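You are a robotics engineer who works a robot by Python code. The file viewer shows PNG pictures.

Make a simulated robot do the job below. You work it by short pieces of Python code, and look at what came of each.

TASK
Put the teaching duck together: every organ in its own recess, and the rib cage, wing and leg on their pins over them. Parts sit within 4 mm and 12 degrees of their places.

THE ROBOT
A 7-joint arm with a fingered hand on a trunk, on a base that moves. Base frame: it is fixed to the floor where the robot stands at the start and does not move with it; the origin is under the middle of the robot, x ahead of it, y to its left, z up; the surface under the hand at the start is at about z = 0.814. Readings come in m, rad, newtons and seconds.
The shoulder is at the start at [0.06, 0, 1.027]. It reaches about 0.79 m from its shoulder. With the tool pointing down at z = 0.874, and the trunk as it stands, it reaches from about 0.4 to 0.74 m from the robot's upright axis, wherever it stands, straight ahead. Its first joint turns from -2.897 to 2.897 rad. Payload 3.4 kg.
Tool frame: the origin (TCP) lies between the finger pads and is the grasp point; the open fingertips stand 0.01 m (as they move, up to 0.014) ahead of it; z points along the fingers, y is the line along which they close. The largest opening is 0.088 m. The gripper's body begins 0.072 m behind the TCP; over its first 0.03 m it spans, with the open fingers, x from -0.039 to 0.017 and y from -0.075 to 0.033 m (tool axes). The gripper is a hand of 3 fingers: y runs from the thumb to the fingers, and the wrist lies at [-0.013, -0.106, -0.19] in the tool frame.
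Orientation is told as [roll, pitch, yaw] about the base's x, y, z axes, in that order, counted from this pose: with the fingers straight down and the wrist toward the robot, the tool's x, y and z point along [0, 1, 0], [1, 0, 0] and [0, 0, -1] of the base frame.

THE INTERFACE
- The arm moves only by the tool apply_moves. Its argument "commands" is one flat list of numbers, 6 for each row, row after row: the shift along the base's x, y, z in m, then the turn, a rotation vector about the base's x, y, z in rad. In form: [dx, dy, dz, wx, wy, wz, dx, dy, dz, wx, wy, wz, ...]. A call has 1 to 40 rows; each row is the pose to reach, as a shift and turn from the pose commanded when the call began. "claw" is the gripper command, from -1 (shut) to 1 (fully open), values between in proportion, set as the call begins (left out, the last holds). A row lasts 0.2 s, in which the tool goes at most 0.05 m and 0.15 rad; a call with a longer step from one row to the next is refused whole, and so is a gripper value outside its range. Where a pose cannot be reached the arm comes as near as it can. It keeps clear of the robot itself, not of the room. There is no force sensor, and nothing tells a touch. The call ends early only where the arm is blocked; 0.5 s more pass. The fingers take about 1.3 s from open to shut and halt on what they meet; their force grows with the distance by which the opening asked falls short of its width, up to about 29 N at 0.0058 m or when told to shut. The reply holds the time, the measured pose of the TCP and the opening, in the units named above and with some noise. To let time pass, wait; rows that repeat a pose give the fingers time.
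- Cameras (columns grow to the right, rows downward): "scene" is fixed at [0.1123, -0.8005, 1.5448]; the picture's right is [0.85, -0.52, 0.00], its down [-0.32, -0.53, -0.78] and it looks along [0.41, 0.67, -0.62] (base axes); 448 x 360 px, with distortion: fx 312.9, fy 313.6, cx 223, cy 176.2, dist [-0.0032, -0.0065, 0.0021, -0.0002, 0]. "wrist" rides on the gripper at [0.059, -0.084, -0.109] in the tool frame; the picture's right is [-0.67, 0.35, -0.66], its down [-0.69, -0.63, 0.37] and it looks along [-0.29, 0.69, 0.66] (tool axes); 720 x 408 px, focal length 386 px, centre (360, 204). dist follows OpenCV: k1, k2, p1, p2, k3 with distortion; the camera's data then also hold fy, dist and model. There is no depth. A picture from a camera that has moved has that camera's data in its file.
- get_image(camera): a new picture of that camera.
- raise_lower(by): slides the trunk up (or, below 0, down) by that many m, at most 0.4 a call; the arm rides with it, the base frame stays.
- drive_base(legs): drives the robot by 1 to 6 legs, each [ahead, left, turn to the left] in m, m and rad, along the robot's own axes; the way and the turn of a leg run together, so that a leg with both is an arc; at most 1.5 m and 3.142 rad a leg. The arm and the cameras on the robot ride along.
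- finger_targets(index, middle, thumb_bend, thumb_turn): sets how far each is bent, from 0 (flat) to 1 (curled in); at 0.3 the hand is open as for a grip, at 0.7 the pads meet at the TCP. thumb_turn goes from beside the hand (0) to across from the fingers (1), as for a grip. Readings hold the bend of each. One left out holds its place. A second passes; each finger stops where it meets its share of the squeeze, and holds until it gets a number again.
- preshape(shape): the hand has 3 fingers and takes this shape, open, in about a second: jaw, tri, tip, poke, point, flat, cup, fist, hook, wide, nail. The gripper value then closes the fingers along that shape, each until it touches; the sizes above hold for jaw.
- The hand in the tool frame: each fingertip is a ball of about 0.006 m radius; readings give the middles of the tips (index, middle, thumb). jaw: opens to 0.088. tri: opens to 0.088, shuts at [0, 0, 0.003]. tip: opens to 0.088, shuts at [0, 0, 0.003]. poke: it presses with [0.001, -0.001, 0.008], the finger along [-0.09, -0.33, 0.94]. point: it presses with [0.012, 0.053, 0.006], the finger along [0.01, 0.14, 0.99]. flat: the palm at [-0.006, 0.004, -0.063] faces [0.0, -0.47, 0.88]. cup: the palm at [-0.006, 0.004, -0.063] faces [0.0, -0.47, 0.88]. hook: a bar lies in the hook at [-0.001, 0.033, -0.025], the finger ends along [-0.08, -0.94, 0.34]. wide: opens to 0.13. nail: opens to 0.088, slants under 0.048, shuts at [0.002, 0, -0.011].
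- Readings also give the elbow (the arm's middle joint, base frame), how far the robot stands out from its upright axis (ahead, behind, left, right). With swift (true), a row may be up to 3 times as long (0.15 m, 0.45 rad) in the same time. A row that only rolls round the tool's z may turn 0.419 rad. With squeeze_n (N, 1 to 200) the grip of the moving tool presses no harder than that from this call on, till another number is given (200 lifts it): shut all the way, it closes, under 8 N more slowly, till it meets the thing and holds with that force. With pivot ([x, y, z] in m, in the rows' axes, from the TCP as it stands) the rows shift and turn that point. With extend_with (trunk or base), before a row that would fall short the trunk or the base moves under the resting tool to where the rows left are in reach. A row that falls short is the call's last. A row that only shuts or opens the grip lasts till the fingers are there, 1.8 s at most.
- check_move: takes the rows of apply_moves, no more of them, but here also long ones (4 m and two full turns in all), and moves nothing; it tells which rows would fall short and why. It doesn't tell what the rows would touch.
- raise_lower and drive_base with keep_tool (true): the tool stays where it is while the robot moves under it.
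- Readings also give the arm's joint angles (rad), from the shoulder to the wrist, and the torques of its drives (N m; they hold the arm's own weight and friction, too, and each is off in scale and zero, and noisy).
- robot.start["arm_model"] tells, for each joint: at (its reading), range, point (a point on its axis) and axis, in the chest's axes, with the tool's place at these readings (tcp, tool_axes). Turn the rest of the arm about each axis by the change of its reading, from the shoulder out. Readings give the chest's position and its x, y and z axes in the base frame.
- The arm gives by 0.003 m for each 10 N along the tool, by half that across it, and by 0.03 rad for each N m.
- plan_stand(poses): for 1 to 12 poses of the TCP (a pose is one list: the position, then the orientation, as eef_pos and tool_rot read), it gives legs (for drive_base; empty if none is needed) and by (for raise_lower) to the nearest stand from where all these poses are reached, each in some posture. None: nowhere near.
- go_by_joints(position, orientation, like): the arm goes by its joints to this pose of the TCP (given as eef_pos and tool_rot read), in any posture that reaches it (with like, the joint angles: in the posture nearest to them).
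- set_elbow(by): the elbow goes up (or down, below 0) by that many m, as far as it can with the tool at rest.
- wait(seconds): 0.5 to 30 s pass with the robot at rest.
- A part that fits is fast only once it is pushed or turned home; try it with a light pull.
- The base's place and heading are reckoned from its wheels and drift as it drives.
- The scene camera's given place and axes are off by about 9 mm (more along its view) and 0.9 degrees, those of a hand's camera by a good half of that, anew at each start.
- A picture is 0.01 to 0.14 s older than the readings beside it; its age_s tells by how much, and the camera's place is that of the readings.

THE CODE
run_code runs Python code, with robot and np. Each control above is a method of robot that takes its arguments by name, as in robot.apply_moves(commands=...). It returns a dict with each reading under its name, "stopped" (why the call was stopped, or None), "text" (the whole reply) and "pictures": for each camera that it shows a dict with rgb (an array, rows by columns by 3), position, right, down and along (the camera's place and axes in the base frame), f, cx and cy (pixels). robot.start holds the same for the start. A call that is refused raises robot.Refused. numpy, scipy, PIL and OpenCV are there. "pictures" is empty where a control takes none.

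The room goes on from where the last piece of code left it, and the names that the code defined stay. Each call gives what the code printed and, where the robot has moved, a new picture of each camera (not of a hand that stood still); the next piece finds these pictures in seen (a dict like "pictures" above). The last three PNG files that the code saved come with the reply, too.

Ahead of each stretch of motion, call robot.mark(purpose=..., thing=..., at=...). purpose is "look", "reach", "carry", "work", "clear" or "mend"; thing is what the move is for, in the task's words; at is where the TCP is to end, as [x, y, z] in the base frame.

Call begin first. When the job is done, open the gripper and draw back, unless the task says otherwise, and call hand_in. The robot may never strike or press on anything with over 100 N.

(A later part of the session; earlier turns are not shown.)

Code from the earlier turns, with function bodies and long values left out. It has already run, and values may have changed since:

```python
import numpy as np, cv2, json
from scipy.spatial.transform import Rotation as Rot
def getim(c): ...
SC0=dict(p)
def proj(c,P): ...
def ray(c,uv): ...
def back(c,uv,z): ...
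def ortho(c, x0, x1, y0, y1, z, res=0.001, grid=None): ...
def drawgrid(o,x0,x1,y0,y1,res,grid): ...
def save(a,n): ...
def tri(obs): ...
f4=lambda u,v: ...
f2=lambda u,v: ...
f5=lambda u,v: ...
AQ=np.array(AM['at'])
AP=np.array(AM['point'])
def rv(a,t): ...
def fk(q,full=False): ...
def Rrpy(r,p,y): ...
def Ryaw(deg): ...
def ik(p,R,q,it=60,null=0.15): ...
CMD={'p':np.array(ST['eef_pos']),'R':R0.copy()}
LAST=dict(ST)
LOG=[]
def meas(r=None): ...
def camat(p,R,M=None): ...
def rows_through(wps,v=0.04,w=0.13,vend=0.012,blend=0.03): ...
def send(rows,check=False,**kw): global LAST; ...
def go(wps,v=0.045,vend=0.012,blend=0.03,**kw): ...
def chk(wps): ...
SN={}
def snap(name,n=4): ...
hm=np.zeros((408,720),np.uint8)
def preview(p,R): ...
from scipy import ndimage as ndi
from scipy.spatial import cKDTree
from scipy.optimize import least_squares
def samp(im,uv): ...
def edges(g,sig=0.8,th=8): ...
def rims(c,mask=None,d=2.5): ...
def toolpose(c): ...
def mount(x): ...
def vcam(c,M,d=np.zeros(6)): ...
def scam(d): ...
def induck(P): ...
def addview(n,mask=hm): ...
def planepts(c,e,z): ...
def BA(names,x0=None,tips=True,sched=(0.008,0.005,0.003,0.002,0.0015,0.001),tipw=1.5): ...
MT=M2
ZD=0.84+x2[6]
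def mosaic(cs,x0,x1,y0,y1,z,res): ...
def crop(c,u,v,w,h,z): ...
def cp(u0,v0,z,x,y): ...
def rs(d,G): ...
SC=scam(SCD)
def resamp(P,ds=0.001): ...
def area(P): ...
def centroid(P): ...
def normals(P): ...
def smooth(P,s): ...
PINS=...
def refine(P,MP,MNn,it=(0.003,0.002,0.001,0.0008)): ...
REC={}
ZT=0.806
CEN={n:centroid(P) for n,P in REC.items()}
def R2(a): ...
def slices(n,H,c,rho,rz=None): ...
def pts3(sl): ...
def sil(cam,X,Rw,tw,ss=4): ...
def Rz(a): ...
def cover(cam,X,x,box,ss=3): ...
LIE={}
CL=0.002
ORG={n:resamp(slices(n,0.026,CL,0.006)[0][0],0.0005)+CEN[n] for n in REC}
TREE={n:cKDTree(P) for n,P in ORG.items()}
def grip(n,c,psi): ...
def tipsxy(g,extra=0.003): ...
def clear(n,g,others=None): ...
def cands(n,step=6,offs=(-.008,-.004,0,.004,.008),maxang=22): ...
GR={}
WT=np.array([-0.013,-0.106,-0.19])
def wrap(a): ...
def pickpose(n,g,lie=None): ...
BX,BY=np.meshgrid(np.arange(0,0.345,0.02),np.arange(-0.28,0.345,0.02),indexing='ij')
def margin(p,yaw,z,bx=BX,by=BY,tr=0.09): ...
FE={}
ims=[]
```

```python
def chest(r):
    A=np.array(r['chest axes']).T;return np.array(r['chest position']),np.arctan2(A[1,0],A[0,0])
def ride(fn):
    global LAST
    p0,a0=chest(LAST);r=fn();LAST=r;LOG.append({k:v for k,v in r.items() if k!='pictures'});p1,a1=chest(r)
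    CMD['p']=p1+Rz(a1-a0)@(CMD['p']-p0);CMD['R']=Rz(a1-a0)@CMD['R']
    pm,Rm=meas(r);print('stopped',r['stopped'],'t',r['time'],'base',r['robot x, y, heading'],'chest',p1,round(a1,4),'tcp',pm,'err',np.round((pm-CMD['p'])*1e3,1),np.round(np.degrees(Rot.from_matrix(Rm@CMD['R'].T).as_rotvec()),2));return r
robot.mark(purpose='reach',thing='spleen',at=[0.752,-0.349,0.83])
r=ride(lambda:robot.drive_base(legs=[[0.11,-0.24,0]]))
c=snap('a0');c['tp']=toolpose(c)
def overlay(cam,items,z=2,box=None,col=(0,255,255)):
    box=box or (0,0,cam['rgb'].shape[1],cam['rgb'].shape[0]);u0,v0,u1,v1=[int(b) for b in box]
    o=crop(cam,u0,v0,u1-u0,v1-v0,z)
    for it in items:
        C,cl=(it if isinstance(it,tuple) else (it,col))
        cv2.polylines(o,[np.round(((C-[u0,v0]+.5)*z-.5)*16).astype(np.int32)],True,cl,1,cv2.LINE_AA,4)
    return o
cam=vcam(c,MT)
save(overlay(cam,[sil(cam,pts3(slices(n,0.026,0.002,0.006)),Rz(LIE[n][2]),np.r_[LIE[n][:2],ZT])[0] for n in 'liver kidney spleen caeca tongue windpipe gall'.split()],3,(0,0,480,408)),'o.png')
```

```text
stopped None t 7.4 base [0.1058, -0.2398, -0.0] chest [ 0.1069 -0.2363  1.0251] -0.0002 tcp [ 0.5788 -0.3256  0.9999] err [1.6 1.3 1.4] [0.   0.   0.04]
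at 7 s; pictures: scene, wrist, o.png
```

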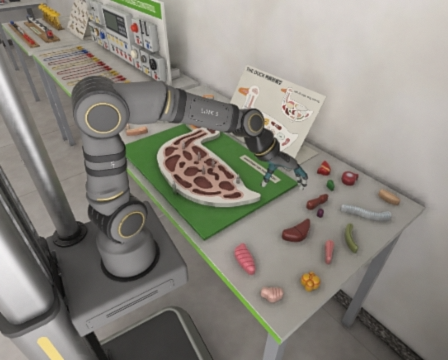

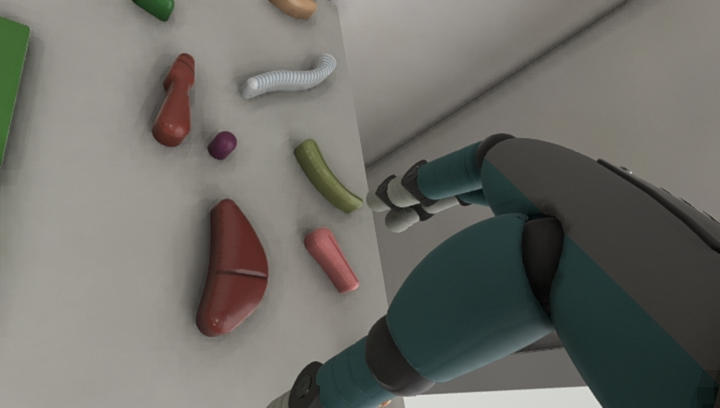

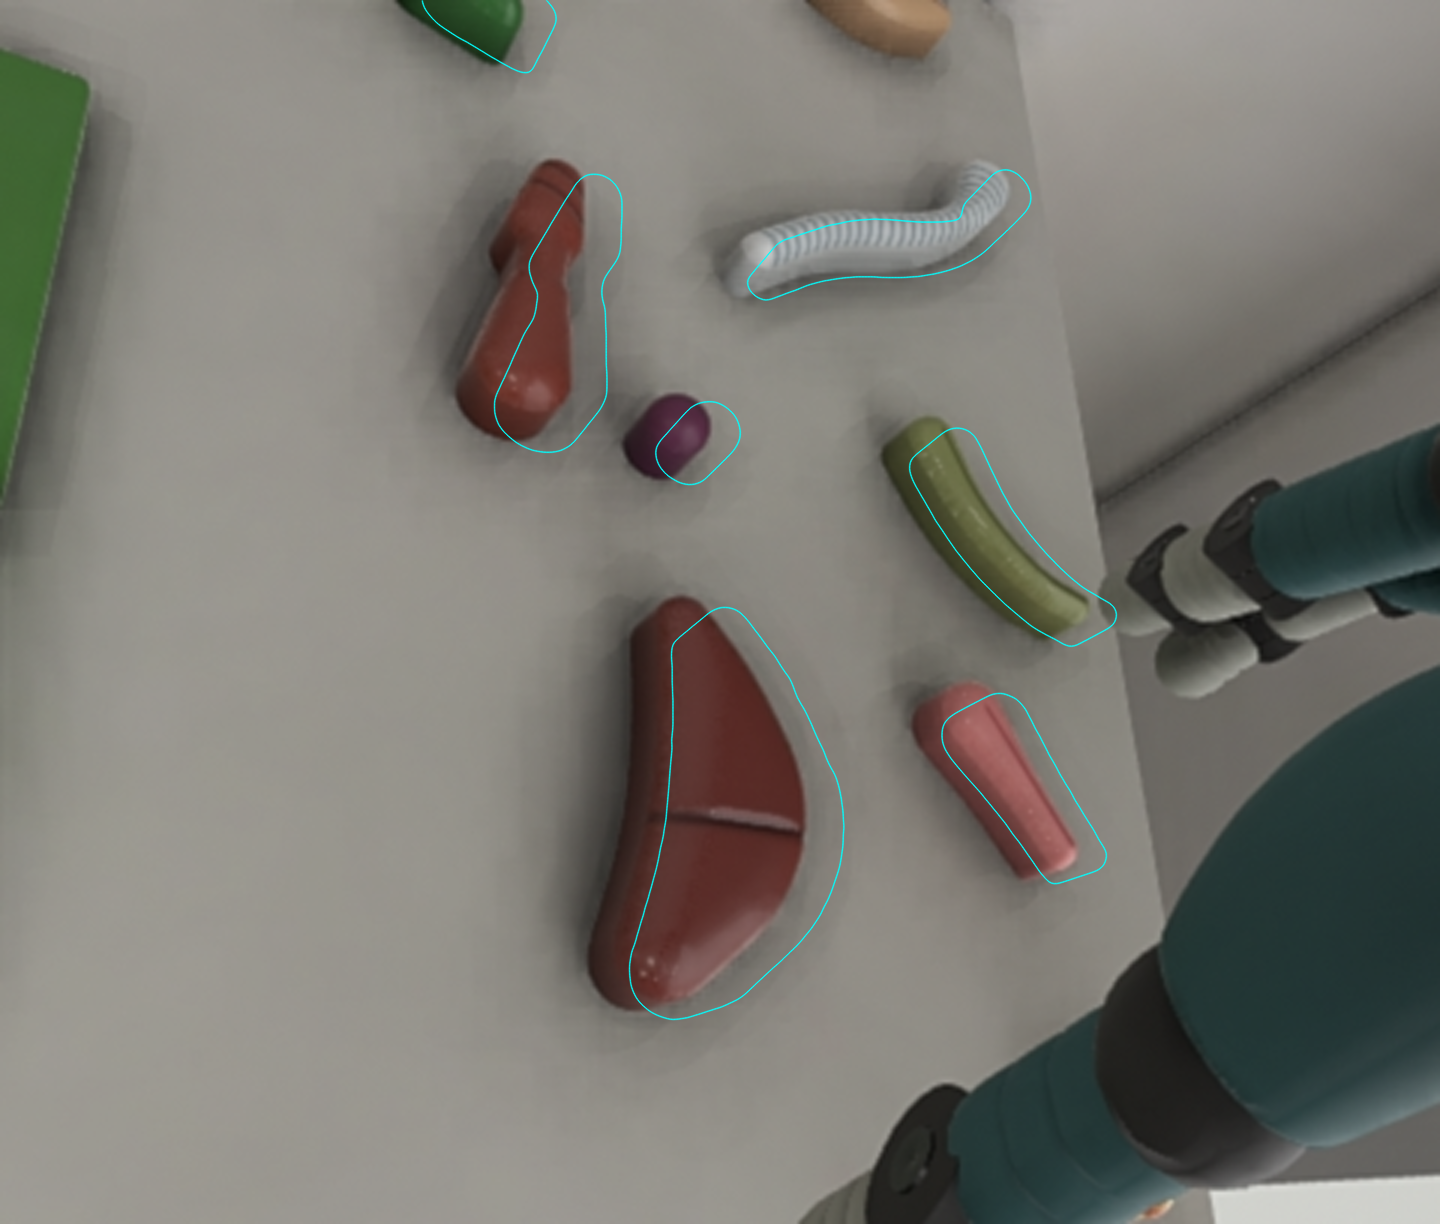

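```python
SH={n:dict(H=0.026,c=0.002,rho=0.006) for n in REC}
def model(n,**k):
    s=dict(SH[n]);s.update(k);return pts3(slices(n,s['H'],s['c'],s['rho'],s.get('rz')))
def feat(cam,wl=0.5):
    key='_f%.2f'%wl
    if key not in cam:
        im=cam['rgb'].astype(np.float32);g=im.mean(2,keepdims=True)
        cam[key]=np.concatenate([(im-g*np.array([1.02,1.005,0.975],np.float32))*1.5,g*wl],2)
    return cam[key]
def search(cam,C,N,k,wl=0.5,mask=None,col=None,minmag=4):
    t=np.arange(-k-1.5,k+1.51,0.25);uv=C[:,None]+N[:,None]*t[None,:,None];pr=samp(feat(cam,wl),uv)
    pr=ndi.gaussian_filter1d(pr,1.5,axis=0,mode='wrap');g=ndi.gaussian_filter1d(pr,2.5,axis=1,order=1)*4
    m=np.linalg.norm(g,axis=2)
    if col is not None: m=m*np.clip(-(g[...,:3]@col)/(np.linalg.norm(g[...,:3],axis=2)+1.0)+0.3,0.15,1)
    sc=m*np.exp(-0.5*(t/(k*0.8))**2);sc[:,:6]=0;sc[:,-6:]=0;i=sc.argmax(1);j=np.arange(len(C))
    for _ in range(3): i=np.clip(i+(m[j,np.minimum(i+1,len(t)-1)]>m[j,i]).astype(int)-(m[j,i-1]>m[j,i]).astype(int),1,len(t)-2)
    a,b,c=m[j,i-1],m[j,i],m[j,i+1];off=t[i]+0.25*np.clip(0.5*(a-c)/np.minimum(a-2*b+c,-1e-6),-1,1)
    E=C+N*off[:,None];H,W=cam['rgb'].shape[:2]
    ok=(b>minmag)&(E[:,0]>2)&(E[:,0]<W-3)&(E[:,1]>2)&(E[:,1]<H-3)
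    if mask is not None: ok&=(samp(mask,E)<0.01)&(samp(mask,C)<0.01)
    return E,ok,b
def orgcol(cam,C,mask=None):
    m=np.zeros(cam['rgb'].shape[:2],np.uint8);cv2.fillPoly(m,[np.round(C).astype(np.int32)],1)
    if mask is not None:m[mask>0]=0
    f=feat(cam)[m>0][:,:3];nr=np.linalg.norm(f,axis=1);v=f[nr>=np.percentile(nr,60)].mean(0);return v/np.linalg.norm(v)
def fit(n,cams,x,z=None,free='',ks=(10,6,4,3,2,2),wl=0.5,masks=None,usecol=True,quiet=False,R0_=None):
    """x: (x,y,theta) of the organ, flat at height z. free: letters of H c r z"""
    x=np.array(x,float);z=ZT if z is None else z;s=dict(SH[n]);masks=masks or [c.get('mask') for c in cams]
    for k in ks:
        X=model(n,**s);D=[]
        for cam,mk in zip(cams,masks):
            C,N,XS=sil(cam,X,Rz(x[2]),np.r_[x[:2],z]);kk=k*(1 if cam['f']>350 else 0.5)
            E,ok,b=search(cam,C,N,max(kk,1.5),wl,mk,orgcol(cam,C,mk) if usecol else None)
            Pm=XS[ok];o=X[0][:,:2];_,i=cKDTree(o).query(Pm[:,:2]);no=normals(o)[i]
            ins=np.clip(((o[i]-Pm[:,:2])*no).sum(1)/s['rho'],0,1);up=np.clip((Pm[:,2]-(s['H']-s['rho']))/s['rho'],0,1)
            D.append((cam,Pm,N[ok],E[ok]-(C[ok]-proj(cam,Pm@Rz(x[2]).T+np.r_[x[:2],z])),no,ins,up))
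        def res(d):
            r=[]
            for cam,Pm,N,E,no,ins,up in D:
                P=Pm.copy();P[:,2]+=d[3]*np.clip(Pm[:,2]/(s['H']-s['rho']),0,1)-d[5]*(1-up)*(Pm[:,2]>s['H']*.55);P[:,:2]-=no*(d[4]+d[5]*ins)[:,None]
                r.append(((proj(cam,P@Rz(x[2]+d[2]*30).T+np.r_[x[:2]+d[:2],z+d[6]])-E)*N).sum(1))
            return np.concatenate(r+[d[3:]*np.array([1e2 if f in free else 1e6 for f in 'Hcrz']),d[:3]*100])
        so=least_squares(res,np.zeros(7),loss='cauchy',f_scale=max(0.5,k/4),x_scale=0.001);d=so.x
        x+=d[:3]*[1,1,30];z+=d[6]
        for f,key,i,lo,hi in (('H','H',3,.012,.04),('c','c',4,0,.005),('r','rho',5,.001,.014)):
            if f in free:s[key]=float(np.clip(s[key]+d[i],lo,hi))
    r=so.fun[:-7]
    if not quiet:print(n,'xy',np.round(x[:2],4),'th %.1f'%np.degrees(x[2]),'z %.4f'%z,{k:round(v*1e3,1) for k,v in s.items()},'mad %.2f inl %.2f n %d'%(np.median(np.abs(r)),np.mean(np.abs(r)<1),len(r)))
    return x,z,s
cam['mask']=hm
off=np.array([0.002,0.014,0])
F={}
for n in 'liver kidney spleen caeca tongue'.split():
    x,z,s=fit(n,[cam],LIE[n]+off,free='')
    F[n]=fit(n,[cam],x,free='Hcr',ks=(4,3,3,2,2,2));print('   shift',np.round((F[n][0]-LIE[n])*1e3,1))
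save(overlay(cam,[sil(cam,model(n,**s),Rz(x[2]),np.r_[x[:2],z])[0] for n,(x,z,s) in F.items()],4,(140,40,380,345)),'o.png')
```

```text
liver xy [ 0.638  -0.3595] th 128.7 z 0.8060 {'H': 26.0, 'c': 2.0, 'rho': 6.0} mad 0.32 inl 0.86 n 363
liver xy [ 0.6387 -0.3601] th 128.9 z 0.8060 {'H': 20.0, 'c': 1.6, 'rho': 2.1} mad 0.17 inl 0.95 n 360
   shift [ 2.  11.  15.5]
kidney xy [ 0.7788 -0.2948] th -89.5 z 0.8060 {'H': 26.0, 'c': 2.0, 'rho': 6.0} mad 0.28 inl 0.95 n 243
kidney xy [ 0.7799 -0.2951] th -89.6 z 0.8060 {'H': 23.4, 'c': 1.8, 'rho': 5.6} mad 0.14 inl 1.00 n 242
   shift [ 0.3 10.1 23.6]
spleen xy [ 0.7503 -0.339 ] th -165.7 z 0.8060 {'H': 26.0, 'c': 2.0, 'rho': 6.0} mad 0.38 inl 1.00 n 92
spleen xy [ 0.7509 -0.3393] th -169.3 z 0.8060 {'H': 25.7, 'c': 1.4, 'rho': 7.6} mad 0.04 inl 1.00 n 94
   shift [ -1.1   9.4 100.2]
caeca xy [ 0.756  -0.4544] th -88.8 z 0.8060 {'H': 26.0, 'c': 2.0, 'rho': 6.0} mad 0.12 inl 1.00 n 227
caeca xy [ 0.756  -0.4543] th -88.9 z 0.8060 {'H': 27.7, 'c': 2.1, 'rho': 9.0} mad 0.09 inl 1.00 n 227
   shift [ -0.2  12.8 -15.1]
tongue xy [ 0.6651 -0.4588] th 117.5 z 0.8060 {'H': 26.0, 'c': 2.0, 'rho': 6.0} mad 0.11 inl 1.00 n 193
tongue xy [ 0.6653 -0.4593] th 117.6 z 0.8060 {'H': 26.4, 'c': 1.4, 'rho': 8.3} mad 0.05 inl 1.00 n 193
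   shift [  0.9  12.  -23.9]
at 7 s; pictures: o.png
```

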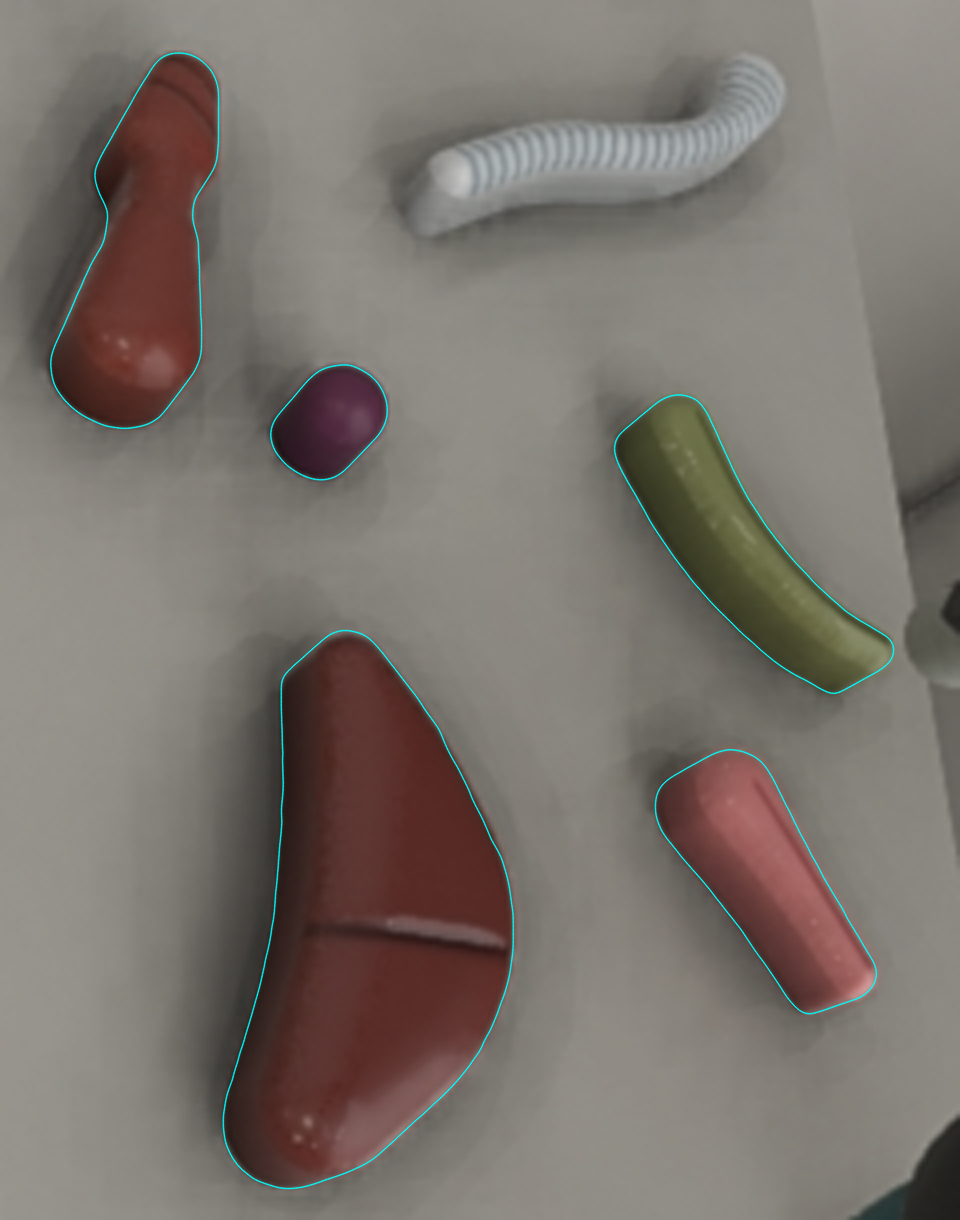

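```python
P=REC['spleen']-CEN['spleen'];rr=np.linalg.norm(P,axis=1);print('spleen radius',rr.mean(),rr.std())
for n in SH: SH[n]=dict(H=0.026,c=0.0017,rho=0.008)
def claw(w): return float(np.clip(w/0.044-1,-1,1))
x=F['spleen'][0];yaw=-22
u=np.array([np.cos(np.radians(yaw)),np.sin(np.radians(yaw))]);v=np.array([-u[1],u[0]])
p=np.r_[x[:2]+v*0.002,0.862]
print(chk([(p,Ryaw(yaw)),(p-[0,0,0.04],Ryaw(yaw))]))
r=go([(p+[0,0,0.04],Ryaw(yaw)),(p,Ryaw(yaw))],claw=claw(0.034))
print(r['fingertips'],r['bend'])
c=snap('a1');c['tp']=toolpose(c);cam1=vcam(c,MT)
save(overlay(cam1,[sil(cam1,model('spleen'),Rz(x[2]),np.r_[x[:2],ZT])[0]],2),'o.png')
```

```text
spleen radius 0.010783928261366128 5.928794256923415e-05
every row is in reach
fingertips at the last pose, as now bent (base frame): [[0.8, -0.351, 0.821], [0.796, -0.365, 0.82], [0.707, -0.319, 0.823]]
t 9.8 at [ 0.7529 -0.3379  0.8628] err mm [ 1.3 -0.5  0.8] deg [ 0.09  0.21 -0.  ] w 0.0318 q [ 0.    0.78 -0.21  1.36 -0.03  0.39  0.3 ]
[[0.0053, 0.0226, 0.0039], [-0.0082, 0.0217, 0.0026], [-0.0006, -0.0228, 0.0034]] [0.54, 0.55, 0.55, 1.0]
at 10 s; pictures: scene, wrist, o.png
```

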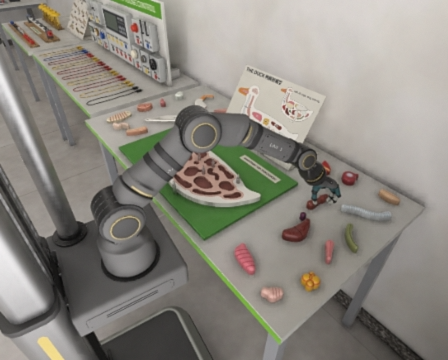

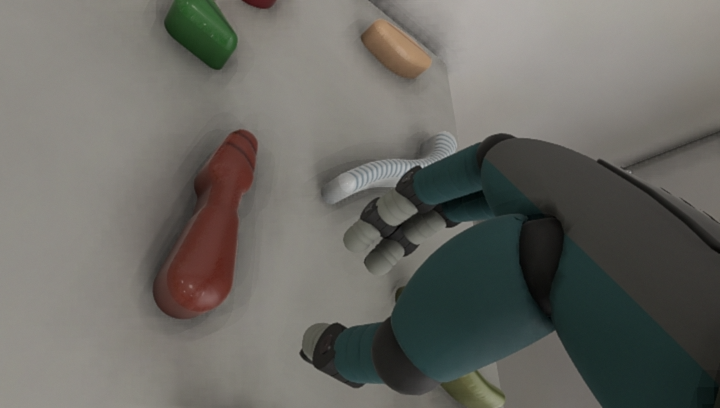

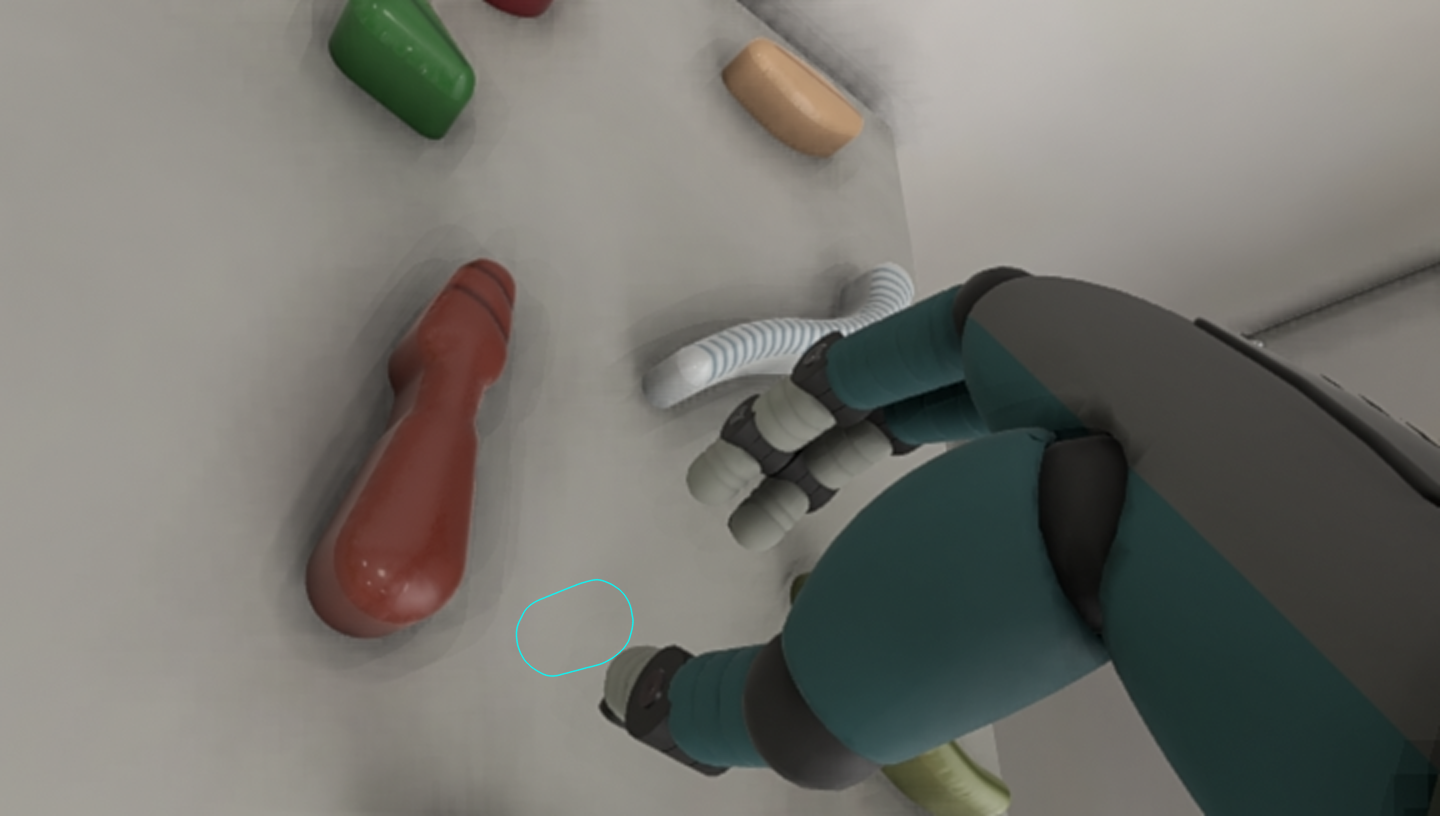

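```python
def scene(n=6):
    o=dict(SC);o['rgb']=np.mean([getim('scene')[0]['rgb'] for i in range(n)],0).astype(np.uint8);return o
s=scene()
save(np.hstack([crop(SC,270,160,110,110,7),crop(s,270,160,110,110,7)]),'o.png')
print(LOG[-1]['text'])
cam1['mask']=None
fit('kidney',[cam1],F['kidney'][0]);
```

```text
time: 9.8
eef_pos: [0.7529, -0.3379, 0.8628]
tool_rot: [0.0, 0.004, -0.384]
width: 0.0318
shape: jaw
bend: [0.54, 0.55, 0.55, 1.0]
fingertips: [[0.0053, 0.0226, 0.0039], [-0.0082, 0.0217, 0.0026], [-0.0006, -0.0228, 0.0034]]
joint angles: [0.005, 0.782, -0.213, 1.361, -0.033, 0.386, 0.302]
joint torques: [0.01, -11.55, -1.36, -6.2, 0.0, -0.45, 0.09]
elbow: [0.3751, -0.244, 1.1869]
joints allow a turn about the tool's z of: [1.047, -1.222]
trunk travel left (down, up): [-0.5, 0.09]
robot x, y, heading: [0.1057, -0.2397, -0.0]
stands out: [0.692, 0.276, 0.267, 0.268]
chest position: [0.1089, -0.238, 1.0276]
chest axes: [[1.0, -0.0003, -0.0001], [0.0003, 1.0, -0.0004], [0.0001, 0.0004, 1.0]]
kidney xy [ 0.7814 -0.2946] th -89.7 z 0.8060 {'H': 26.0, 'c': 1.7, 'rho': 8.0} mad 0.33 inl 0.76 n 508
at 10 s; pictures: o.png
```

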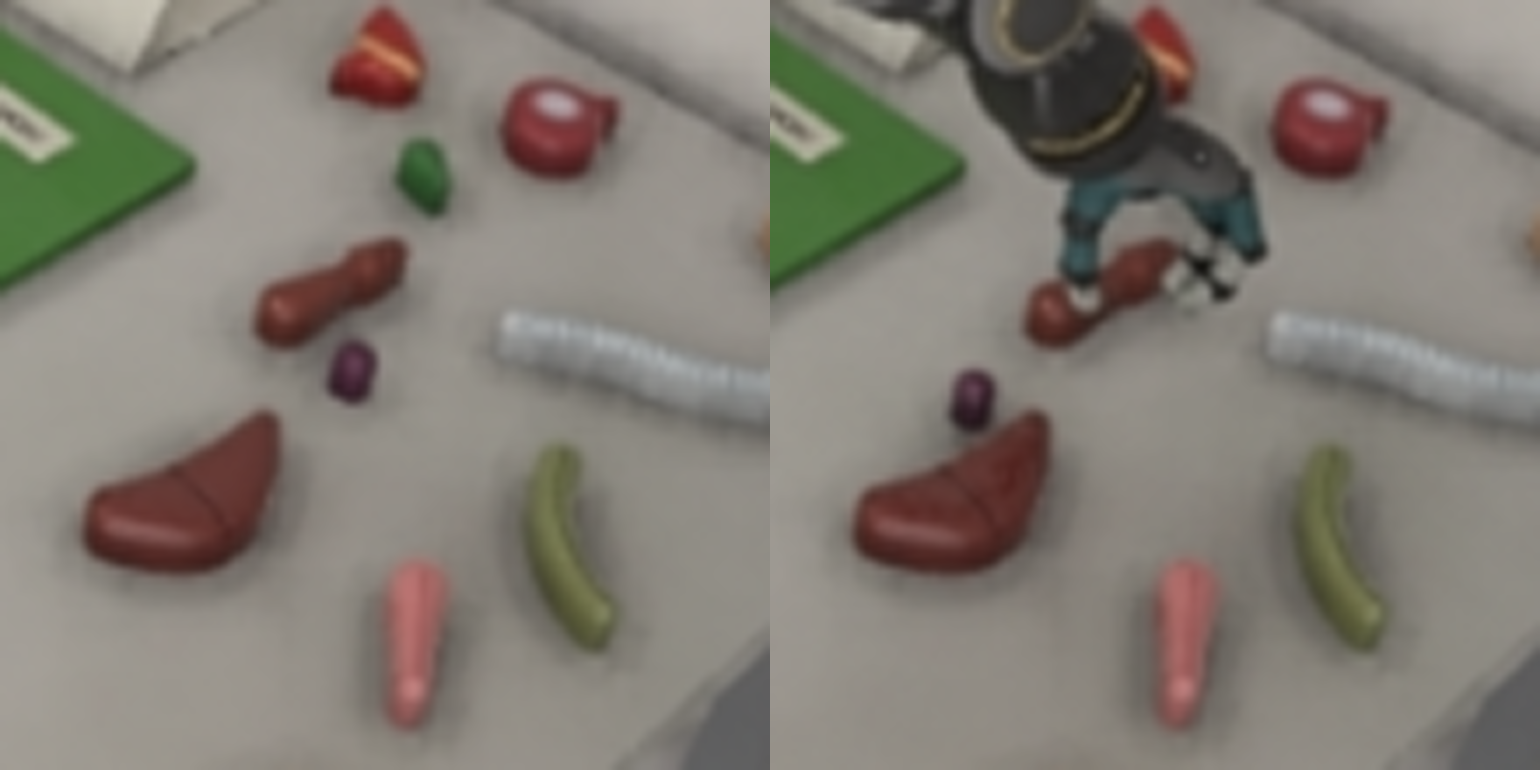

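```python
x,z,s_=fit('kidney',[cam,cam1],F['kidney'][0],free='zHcr',ks=(4,3,3,2,2,2))
fit('kidney',[cam1],F['kidney'][0],free='Hcr',ks=(4,3,3,2,2,2));
fit('kidney',[cam],F['kidney'][0],free='Hcr',ks=(4,3,3,2,2,2));
s.pop('_f0.50',None)
xs0,_,_=fit('spleen',[dict(SC)],LIE['spleen'],ks=(4,3,3))
g=back(SC,np.array(cp(270,160,7,972-770,402)),0.819)
xs1,_,_=fit('spleen',[s],[g[0],g[1],0],ks=(4,3,3))
xl0,_,_=fit('liver',[s],LIE['liver'],ks=(4,3,3))
print(xs1-xs0)
new=F['spleen'][0][:2]+xs1[:2]-xs0[:2];print(new)
def placed(n,x): return (ORG[n]-CEN[n])@R2(x[2]).T+x[:2]
L=placed('liver',F['liver'][0]);print('gap to liver',np.linalg.norm(L-new,axis=1).min()-0.009)
for a in (-60,-40,-20,0,20,40):
    u=np.array([np.cos(np.radians(a)),np.sin(np.radians(a))]);v=np.array([-u[1],u[0]])
    T=np.array([new+v*0.007+u*0.023,new-v*0.006+u*0.023,new+v*0.001-u*0.023]);print(a,np.round(cKDTree(np.vstack([L,placed('kidney',F['kidney'][0])])).query(T)[0]*1e3-6,1))
```

```text
kidney xy [ 0.7833 -0.2961] th -89.9 z 0.8017 {'H': 24.9, 'c': 1.1, 'rho': 8.2} mad 0.20 inl 0.96 n 741
kidney xy [ 0.7821 -0.2953] th -90.3 z 0.8060 {'H': 17.9, 'c': 1.3, 'rho': 1.6} mad 0.29 inl 0.87 n 498
kidney xy [ 0.7798 -0.2951] th -89.6 z 0.8060 {'H': 23.5, 'c': 1.7, 'rho': 5.8} mad 0.15 inl 1.00 n 241
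spleen xy [ 0.7519 -0.349 ] th -173.5 z 0.8060 {'H': 26.0, 'c': 1.7, 'rho': 8.0} mad 0.23 inl 1.00 n 27
spleen xy [ 0.6808 -0.3259] th -6.0 z 0.8060 {'H': 26.0, 'c': 1.7, 'rho': 8.0} mad 0.12 inl 1.00 n 26
liver xy [ 0.6367 -0.3706] th 128.8 z 0.8060 {'H': 26.0, 'c': 1.7, 'rho': 8.0} mad 0.14 inl 1.00 n 88
[-0.07107769  0.02310068  2.92371473]
[ 0.67978776 -0.31620329]
gap to liver 0.015695864861619314
-60 [ 3.6 -4.9 40.4]
-40 [12.  -0.9 36.3]
-20 [19.9  7.1 29.9]
0 [27.  15.3 22.3]
20 [33.1 22.9 14.3]
40 [37.9 29.6  6.9]
at 10 s; pictures: none, as the robot has not moved
```

```python
ZT=0.803
robot.mark(purpose='reach',thing='spleen',at=[0.681,-0.315,0.822])
yaw=-2
u=np.array([np.cos(np.radians(yaw)),np.sin(np.radians(yaw))]);v=np.array([-u[1],u[0]])
p=np.r_[new+[0.002,-0.001]+v*0.002,0.852]
r=go([(p,Ryaw(yaw))])
c=snap('a2');c['tp']=toolpose(c);cam2=vcam(c,MT)
x,z,s_=fit('spleen',[cam2],[new[0]+.002,new[1],0])
save(overlay(cam2,[sil(cam2,model('spleen'),Rz(x[2]),np.r_[x[:2],ZT])[0]],4,(180,160,460,408)),'o.png')
```

```text
t 11.7 at [ 0.6834 -0.3159  0.853 ] err mm [ 1.5 -0.7  1. ] deg [-0.28  0.07 -0.01] w 0.0318 q [ 0.41  0.57  0.24  1.76 -0.02  0.19 -0.2 ]
spleen xy [ 0.6802 -0.316 ] th -1.7 z 0.8030 {'H': 26.0, 'c': 1.7, 'rho': 8.0} mad 0.53 inl 0.61 n 184
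at 12 s; pictures: scene, wrist, o.png
```

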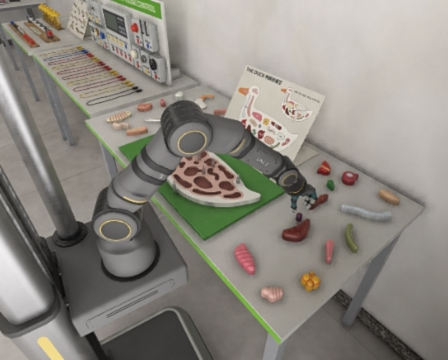

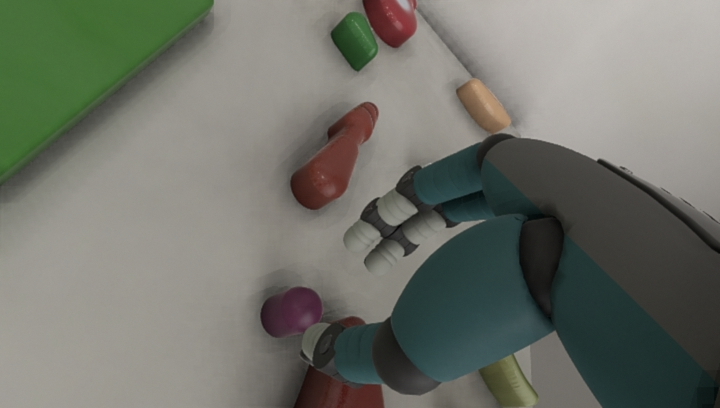

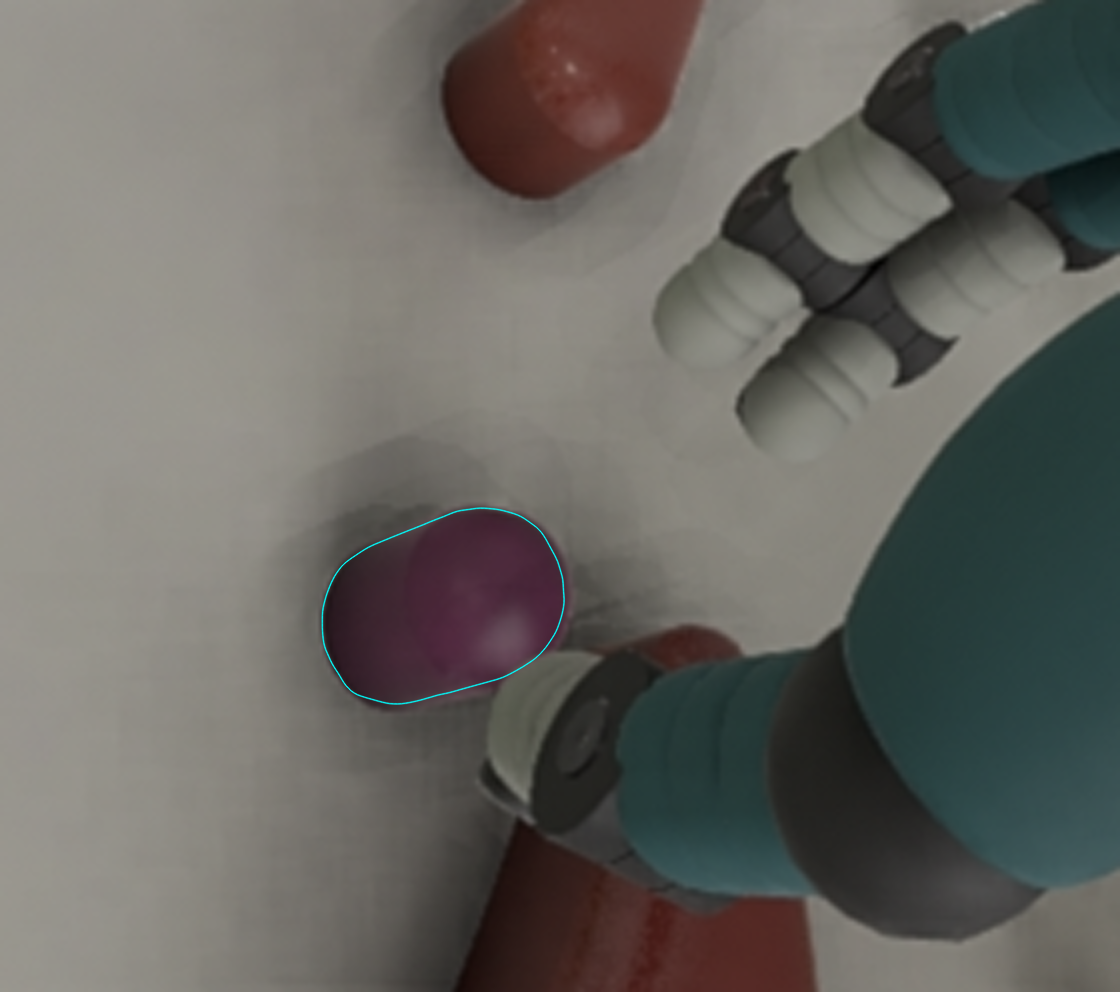

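```python
CT=camat(np.zeros(3),np.eye(3),MT)
def backx(uv,x):
    d=ray(CT,np.array(uv,float));return CT['position']+d*(x-CT['position'][0])/d[0]
for nme,uv,xx in [('tip',cp(180,160,4,712,310),.0053),('dip',cp(180,160,4,795,235),.006),('mid',cp(180,160,4,870,190),.007),('pip',cp(180,160,4,935,115),.008),('mcp',(505,165),.010),('mtip',cp(180,160,4,797,405),-.0082),('mdip',cp(180,160,4,890,320),-.009),('mpip',cp(180,160,4,1080,215),-.011),('t ip',cp(180,160,4,610,760),0),('t mcp',(405,355),0),('t cmc',(545,260),0)]:
    print(nme,np.round(backx(uv,xx)*1e3,1))
print('open: dip',np.round(backx((388,194),.006)*1e3,1),'pip',np.round(backx((418,182),.008)*1e3,1))
print([np.round(proj(CT,np.array(t)),1) for t in LAST['fingertips']],cp(180,160,4,712,310),cp(180,160,4,797,405))
def handmask(tips):
    m=np.zeros((408,720),np.uint8)
    cv2.fillPoly(m,[np.array([(372,335),(388,300),(415,255),(465,222),(478,140),(495,130),(610,158),(720,230),(720,335),(720,408),(600,408),(555,335),(435,392),(400,400),(372,380)])],1)
    T=[proj(CT,np.array(t)) for t in tips];ci=np.c_[np.cos(np.arange(16)*np.pi/8),np.sin(np.arange(16)*np.pi/8)]
    def hull(P): cv2.fillConvexPoly(m,cv2.convexHull(np.round(np.vstack(P)).astype(np.int32)),1)
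    d=[np.linalg.norm(np.array(t)-MT['t']) for t in tips];s=np.clip((0.05-tips[0][1])/0.028,0,1.6)
    dip=np.array([10+11*s,-6-13*s]);pip=np.array([40+16*s,-18-31*s])
    for i in (0,1):
        r=386*0.0068/d[i]+1;hull([T[i]+ci*r,T[i]+dip+ci*(r+4)]);hull([T[i]+dip+ci*(r+4),T[i]+pip+ci*(r+6)]);hull([T[i]+pip+ci*(r+6),np.array([[480,143],[490,215]])])
    r=386*0.007/d[2]+2;hull([T[2]+ci*r,T[2]+[14,10]+ci*(r+10),np.array([[380,318],[390,388]]),T[2]+[45,42]])
    return m
def wcam(name):
    c=SN[name]
    if 'tp' not in c:c['tp']=toolpose(c)
    o=vcam(c,MT);o['mask']=handmask(c['read']['fingertips']);o['name']=name;return o
cam,cam1,cam2=[wcam(n) for n in('a0','a1','a2')]
fit('kidney',[cam,cam1,cam2],F['kidney'][0],free='zHcr',ks=(4,3,3,2,2,2));
fit('kidney',[cam1,cam2],F['kidney'][0],free='zHcr',ks=(4,3,3,2,2,2));
fit('spleen',[cam2],x,free='Hcr',ks=(4,3,3,2,2,2));
o=cam2['rgb'].copy();o[cam2['mask']>0]//=2;o2=cam['rgb'].copy();o2[cam['mask']>0]//=2
save(np.hstack([o[100:,200:],o2[100:,200:]]),'o.png');save(crop(cam2,100,0,140,130,5),'c.png')
```

```text
tip [ 5.3 23.5  2.5]
dip [ 6.  29.2 -8.2]
mid [  7.   28.8 -19.9]
pip [  8.   35.1 -27.1]
mcp [ 10.   15.8 -69.4]
mtip [-8.2 21.4  1.4]
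mdip [-9.  31.2 -7.8]
mpip [-11.   38.9 -29.5]
t ip [  0.  -27.5  -7.4]
t mcp [  0.  -33.4 -40.7]
t cmc [  0.  -14.3 -75.9]
open: dip [ 6.  46.9 -6.3] pip [  8.   38.4 -28.4]
[array([354.6, 239.6]), array([377.1, 261.2]), array([319.5, 342.3])] (357.625, 237.125) (378.875, 260.875)
kidney xy [ 0.7832 -0.296 ] th -89.8 z 0.8014 {'H': 22.1, 'c': 1.3, 'rho': 3.6} mad 0.35 inl 0.79 n 1055
kidney xy [ 0.7836 -0.2963] th -89.8 z 0.7999 {'H': 23.7, 'c': 1.1, 'rho': 5.3} mad 0.43 inl 0.70 n 815
spleen xy [ 0.6804 -0.3166] th -10.5 z 0.8030 {'H': 27.5, 'c': 1.1, 'rho': 11.1} mad 0.16 inl 0.99 n 166
at 12 s; pictures: o.png, c.png
```

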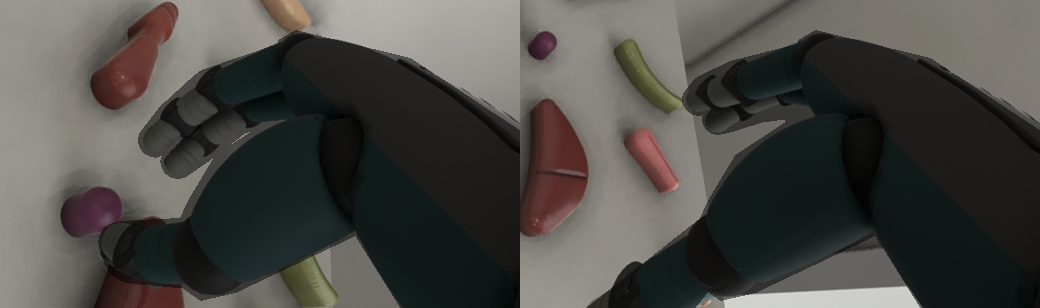

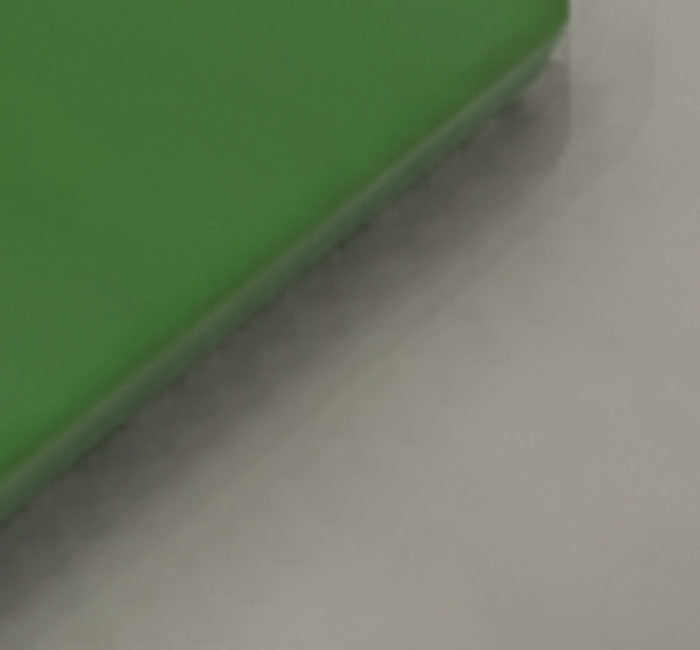

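```python
ZT=0.802
for n in SH: SH[n]=dict(H=0.027,c=0.0012,rho=0.009)
SH['spleen']=dict(H=0.0275,c=0.0011,rho=0.011)
x,z,s_=fit('spleen',[cam2],x,free='H',ks=(3,2,2))
def cmdfor(name,p,R):
    """command that brings the tool to (p,R), given the tool was truly at tp when CMD was cmd"""
    c=SN[name];tp,tR=c['tp'];cp_,cR=c['cmd'];dy=Rot.from_matrix(tR@cR.T).as_rotvec()[2]
    return cp_+(np.array(p)-tp),Rz(-dy)@R
def hold(**kw): return send([(CMD['p'].copy(),CMD['R'].copy())],**kw)
pg,Rg=cmdfor('a2',np.r_[x[:2]+v*0.0012,ZT+0.0183],Ryaw(yaw))
r=go([(pg,Rg)],v=0.02)
r=hold(claw=-1,squeeze_n=8);print(r['fingertips'],r['bend'])
snap('a3');cam3=wcam('a3')
x3,z,s_=fit('spleen',[cam3],x,free='H',ks=(5,3,2,2))
save(overlay(cam3,[sil(cam3,model('spleen',**s_),Rz(x3[2]),np.r_[x3[:2],ZT])[0]],5,(250,190,430,370)),'o.png')
```

```text
spleen xy [ 0.6808 -0.3169] th -6.1 z 0.8020 {'H': 27.8, 'c': 1.1, 'rho': 11.0} mad 0.20 inl 0.99 n 165
t 12.9 at [ 0.6817 -0.3158  0.8211] err mm [ 1.2 -0.6  1.8] deg [-0.28  0.18  0.01] w 0.0318 q [ 0.4   0.64  0.23  1.77 -0.03  0.11 -0.2 ]
t 14.3 at [ 0.6818 -0.3158  0.8212] err mm [ 1.3 -0.6  1.9] deg [-0.28  0.18  0.01] w 0.013 q [ 0.4   0.64  0.23  1.77 -0.03  0.11 -0.2 ]
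[[0.0052, 0.0113, 0.0029], [-0.0082, 0.0136, 0.0037], [0.0004, -0.013, 0.0025]] [0.65, 0.64, 0.63, 1.0]
spleen xy [ 0.6803 -0.3177] th -24.5 z 0.8020 {'H': 27.9, 'c': 1.1, 'rho': 11.0} mad 0.16 inl 0.96 n 73
at 14 s; pictures: scene, wrist, o.png
```

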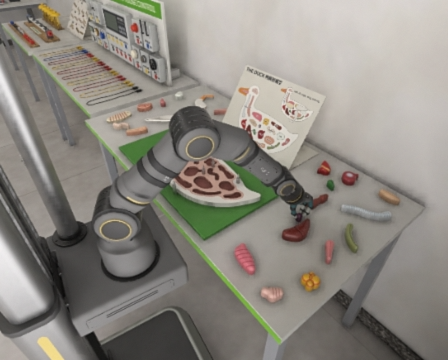

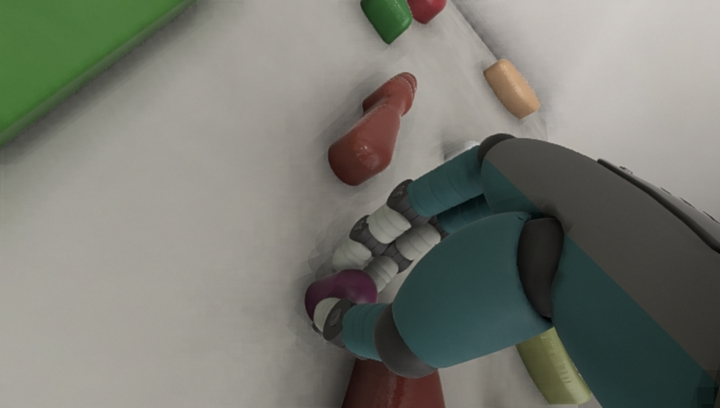

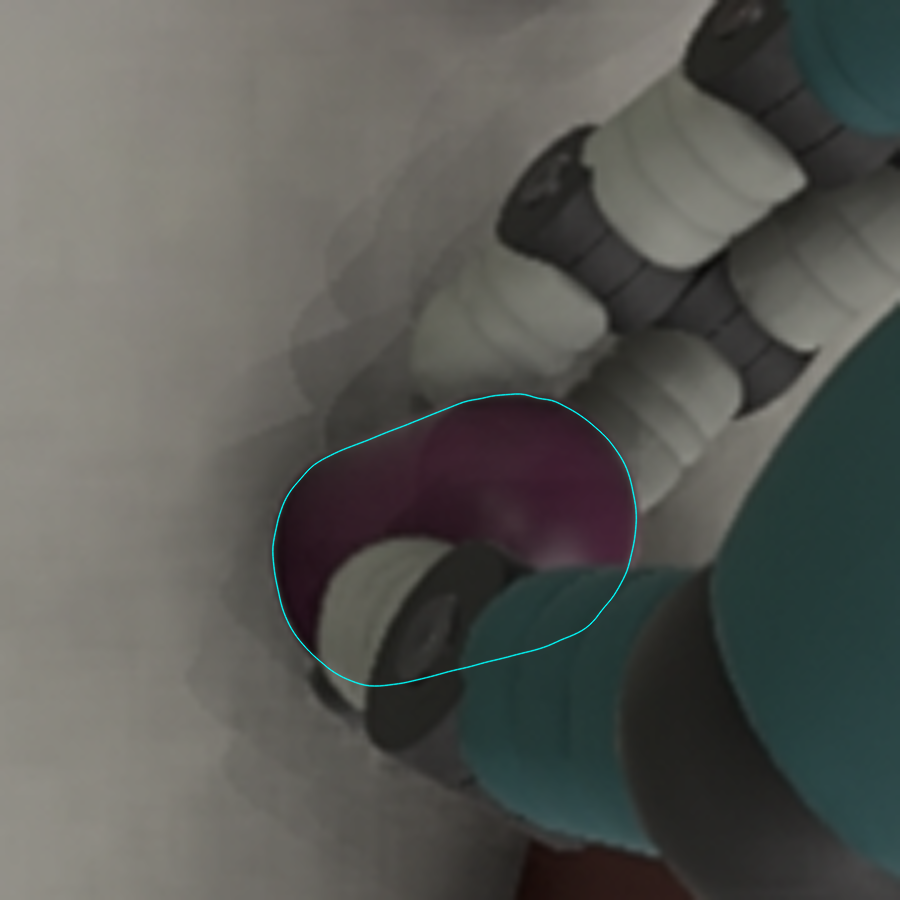

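```python
def inhand(name,x,z):
    tp,tR=SN[name]['tp'];return tR.T@Rz(x[2]),tR.T@(np.r_[x[:2],z]-tp)
HR,Ht=inhand('a3',x3,ZT);print('in hand',np.round(Ht*1e3,1))
robot.mark(purpose='carry',thing='spleen',at=[0.526,0.08,0.845])
def toolfor(n,HR,Ht,zb,yaw=None):
    """tool pose (map frame) that puts the organ over its recess with its bottom at zb"""
    R=HR.T if yaw is None else Ryaw(yaw)
    return np.r_[CEN[n],zb]-R@Ht,R
pp,Rp=toolfor('spleen',HR,Ht,0.877,-54)
p0=CMD['p'].copy();R_0=CMD['R'].copy()
wp=[(p0+[0,0,0.05],R_0),(p0+[-0.02,0.05,0.095],R_0),(pp+[0.02,-0.05,0.02],Rp),(pp,Rp)]
print(chk(wp))
r=go(wp);print(r['fingertips'])
snap('a4');cam4=wcam('a4')
save(overlay(cam4,[proj(cam4,np.c_[P,np.full(len(P),ZD)]) for P in REC.values()],2),'o.png')
```

```text
in hand [-2.5 -0.7 18.4]
every row is in reach
fingertips at the last pose, as now bent (base frame): [[0.541, 0.074, 0.894], [0.531, 0.065, 0.894], [0.523, 0.091, 0.895]]
t 18.0 at [0.529  0.0831 0.8965] err mm [0.2 2.4 1.1] deg [ 0.12  0.23 -0.09] w 0.0129 q [-1.15  0.75 -0.32  1.32 -0.42  1.31  1.99]
[[0.0053, 0.0107, 0.0027], [-0.0082, 0.0136, 0.0037], [0.0004, -0.013, 0.0025]]
at 18 s; pictures: scene, wrist, o.png
```

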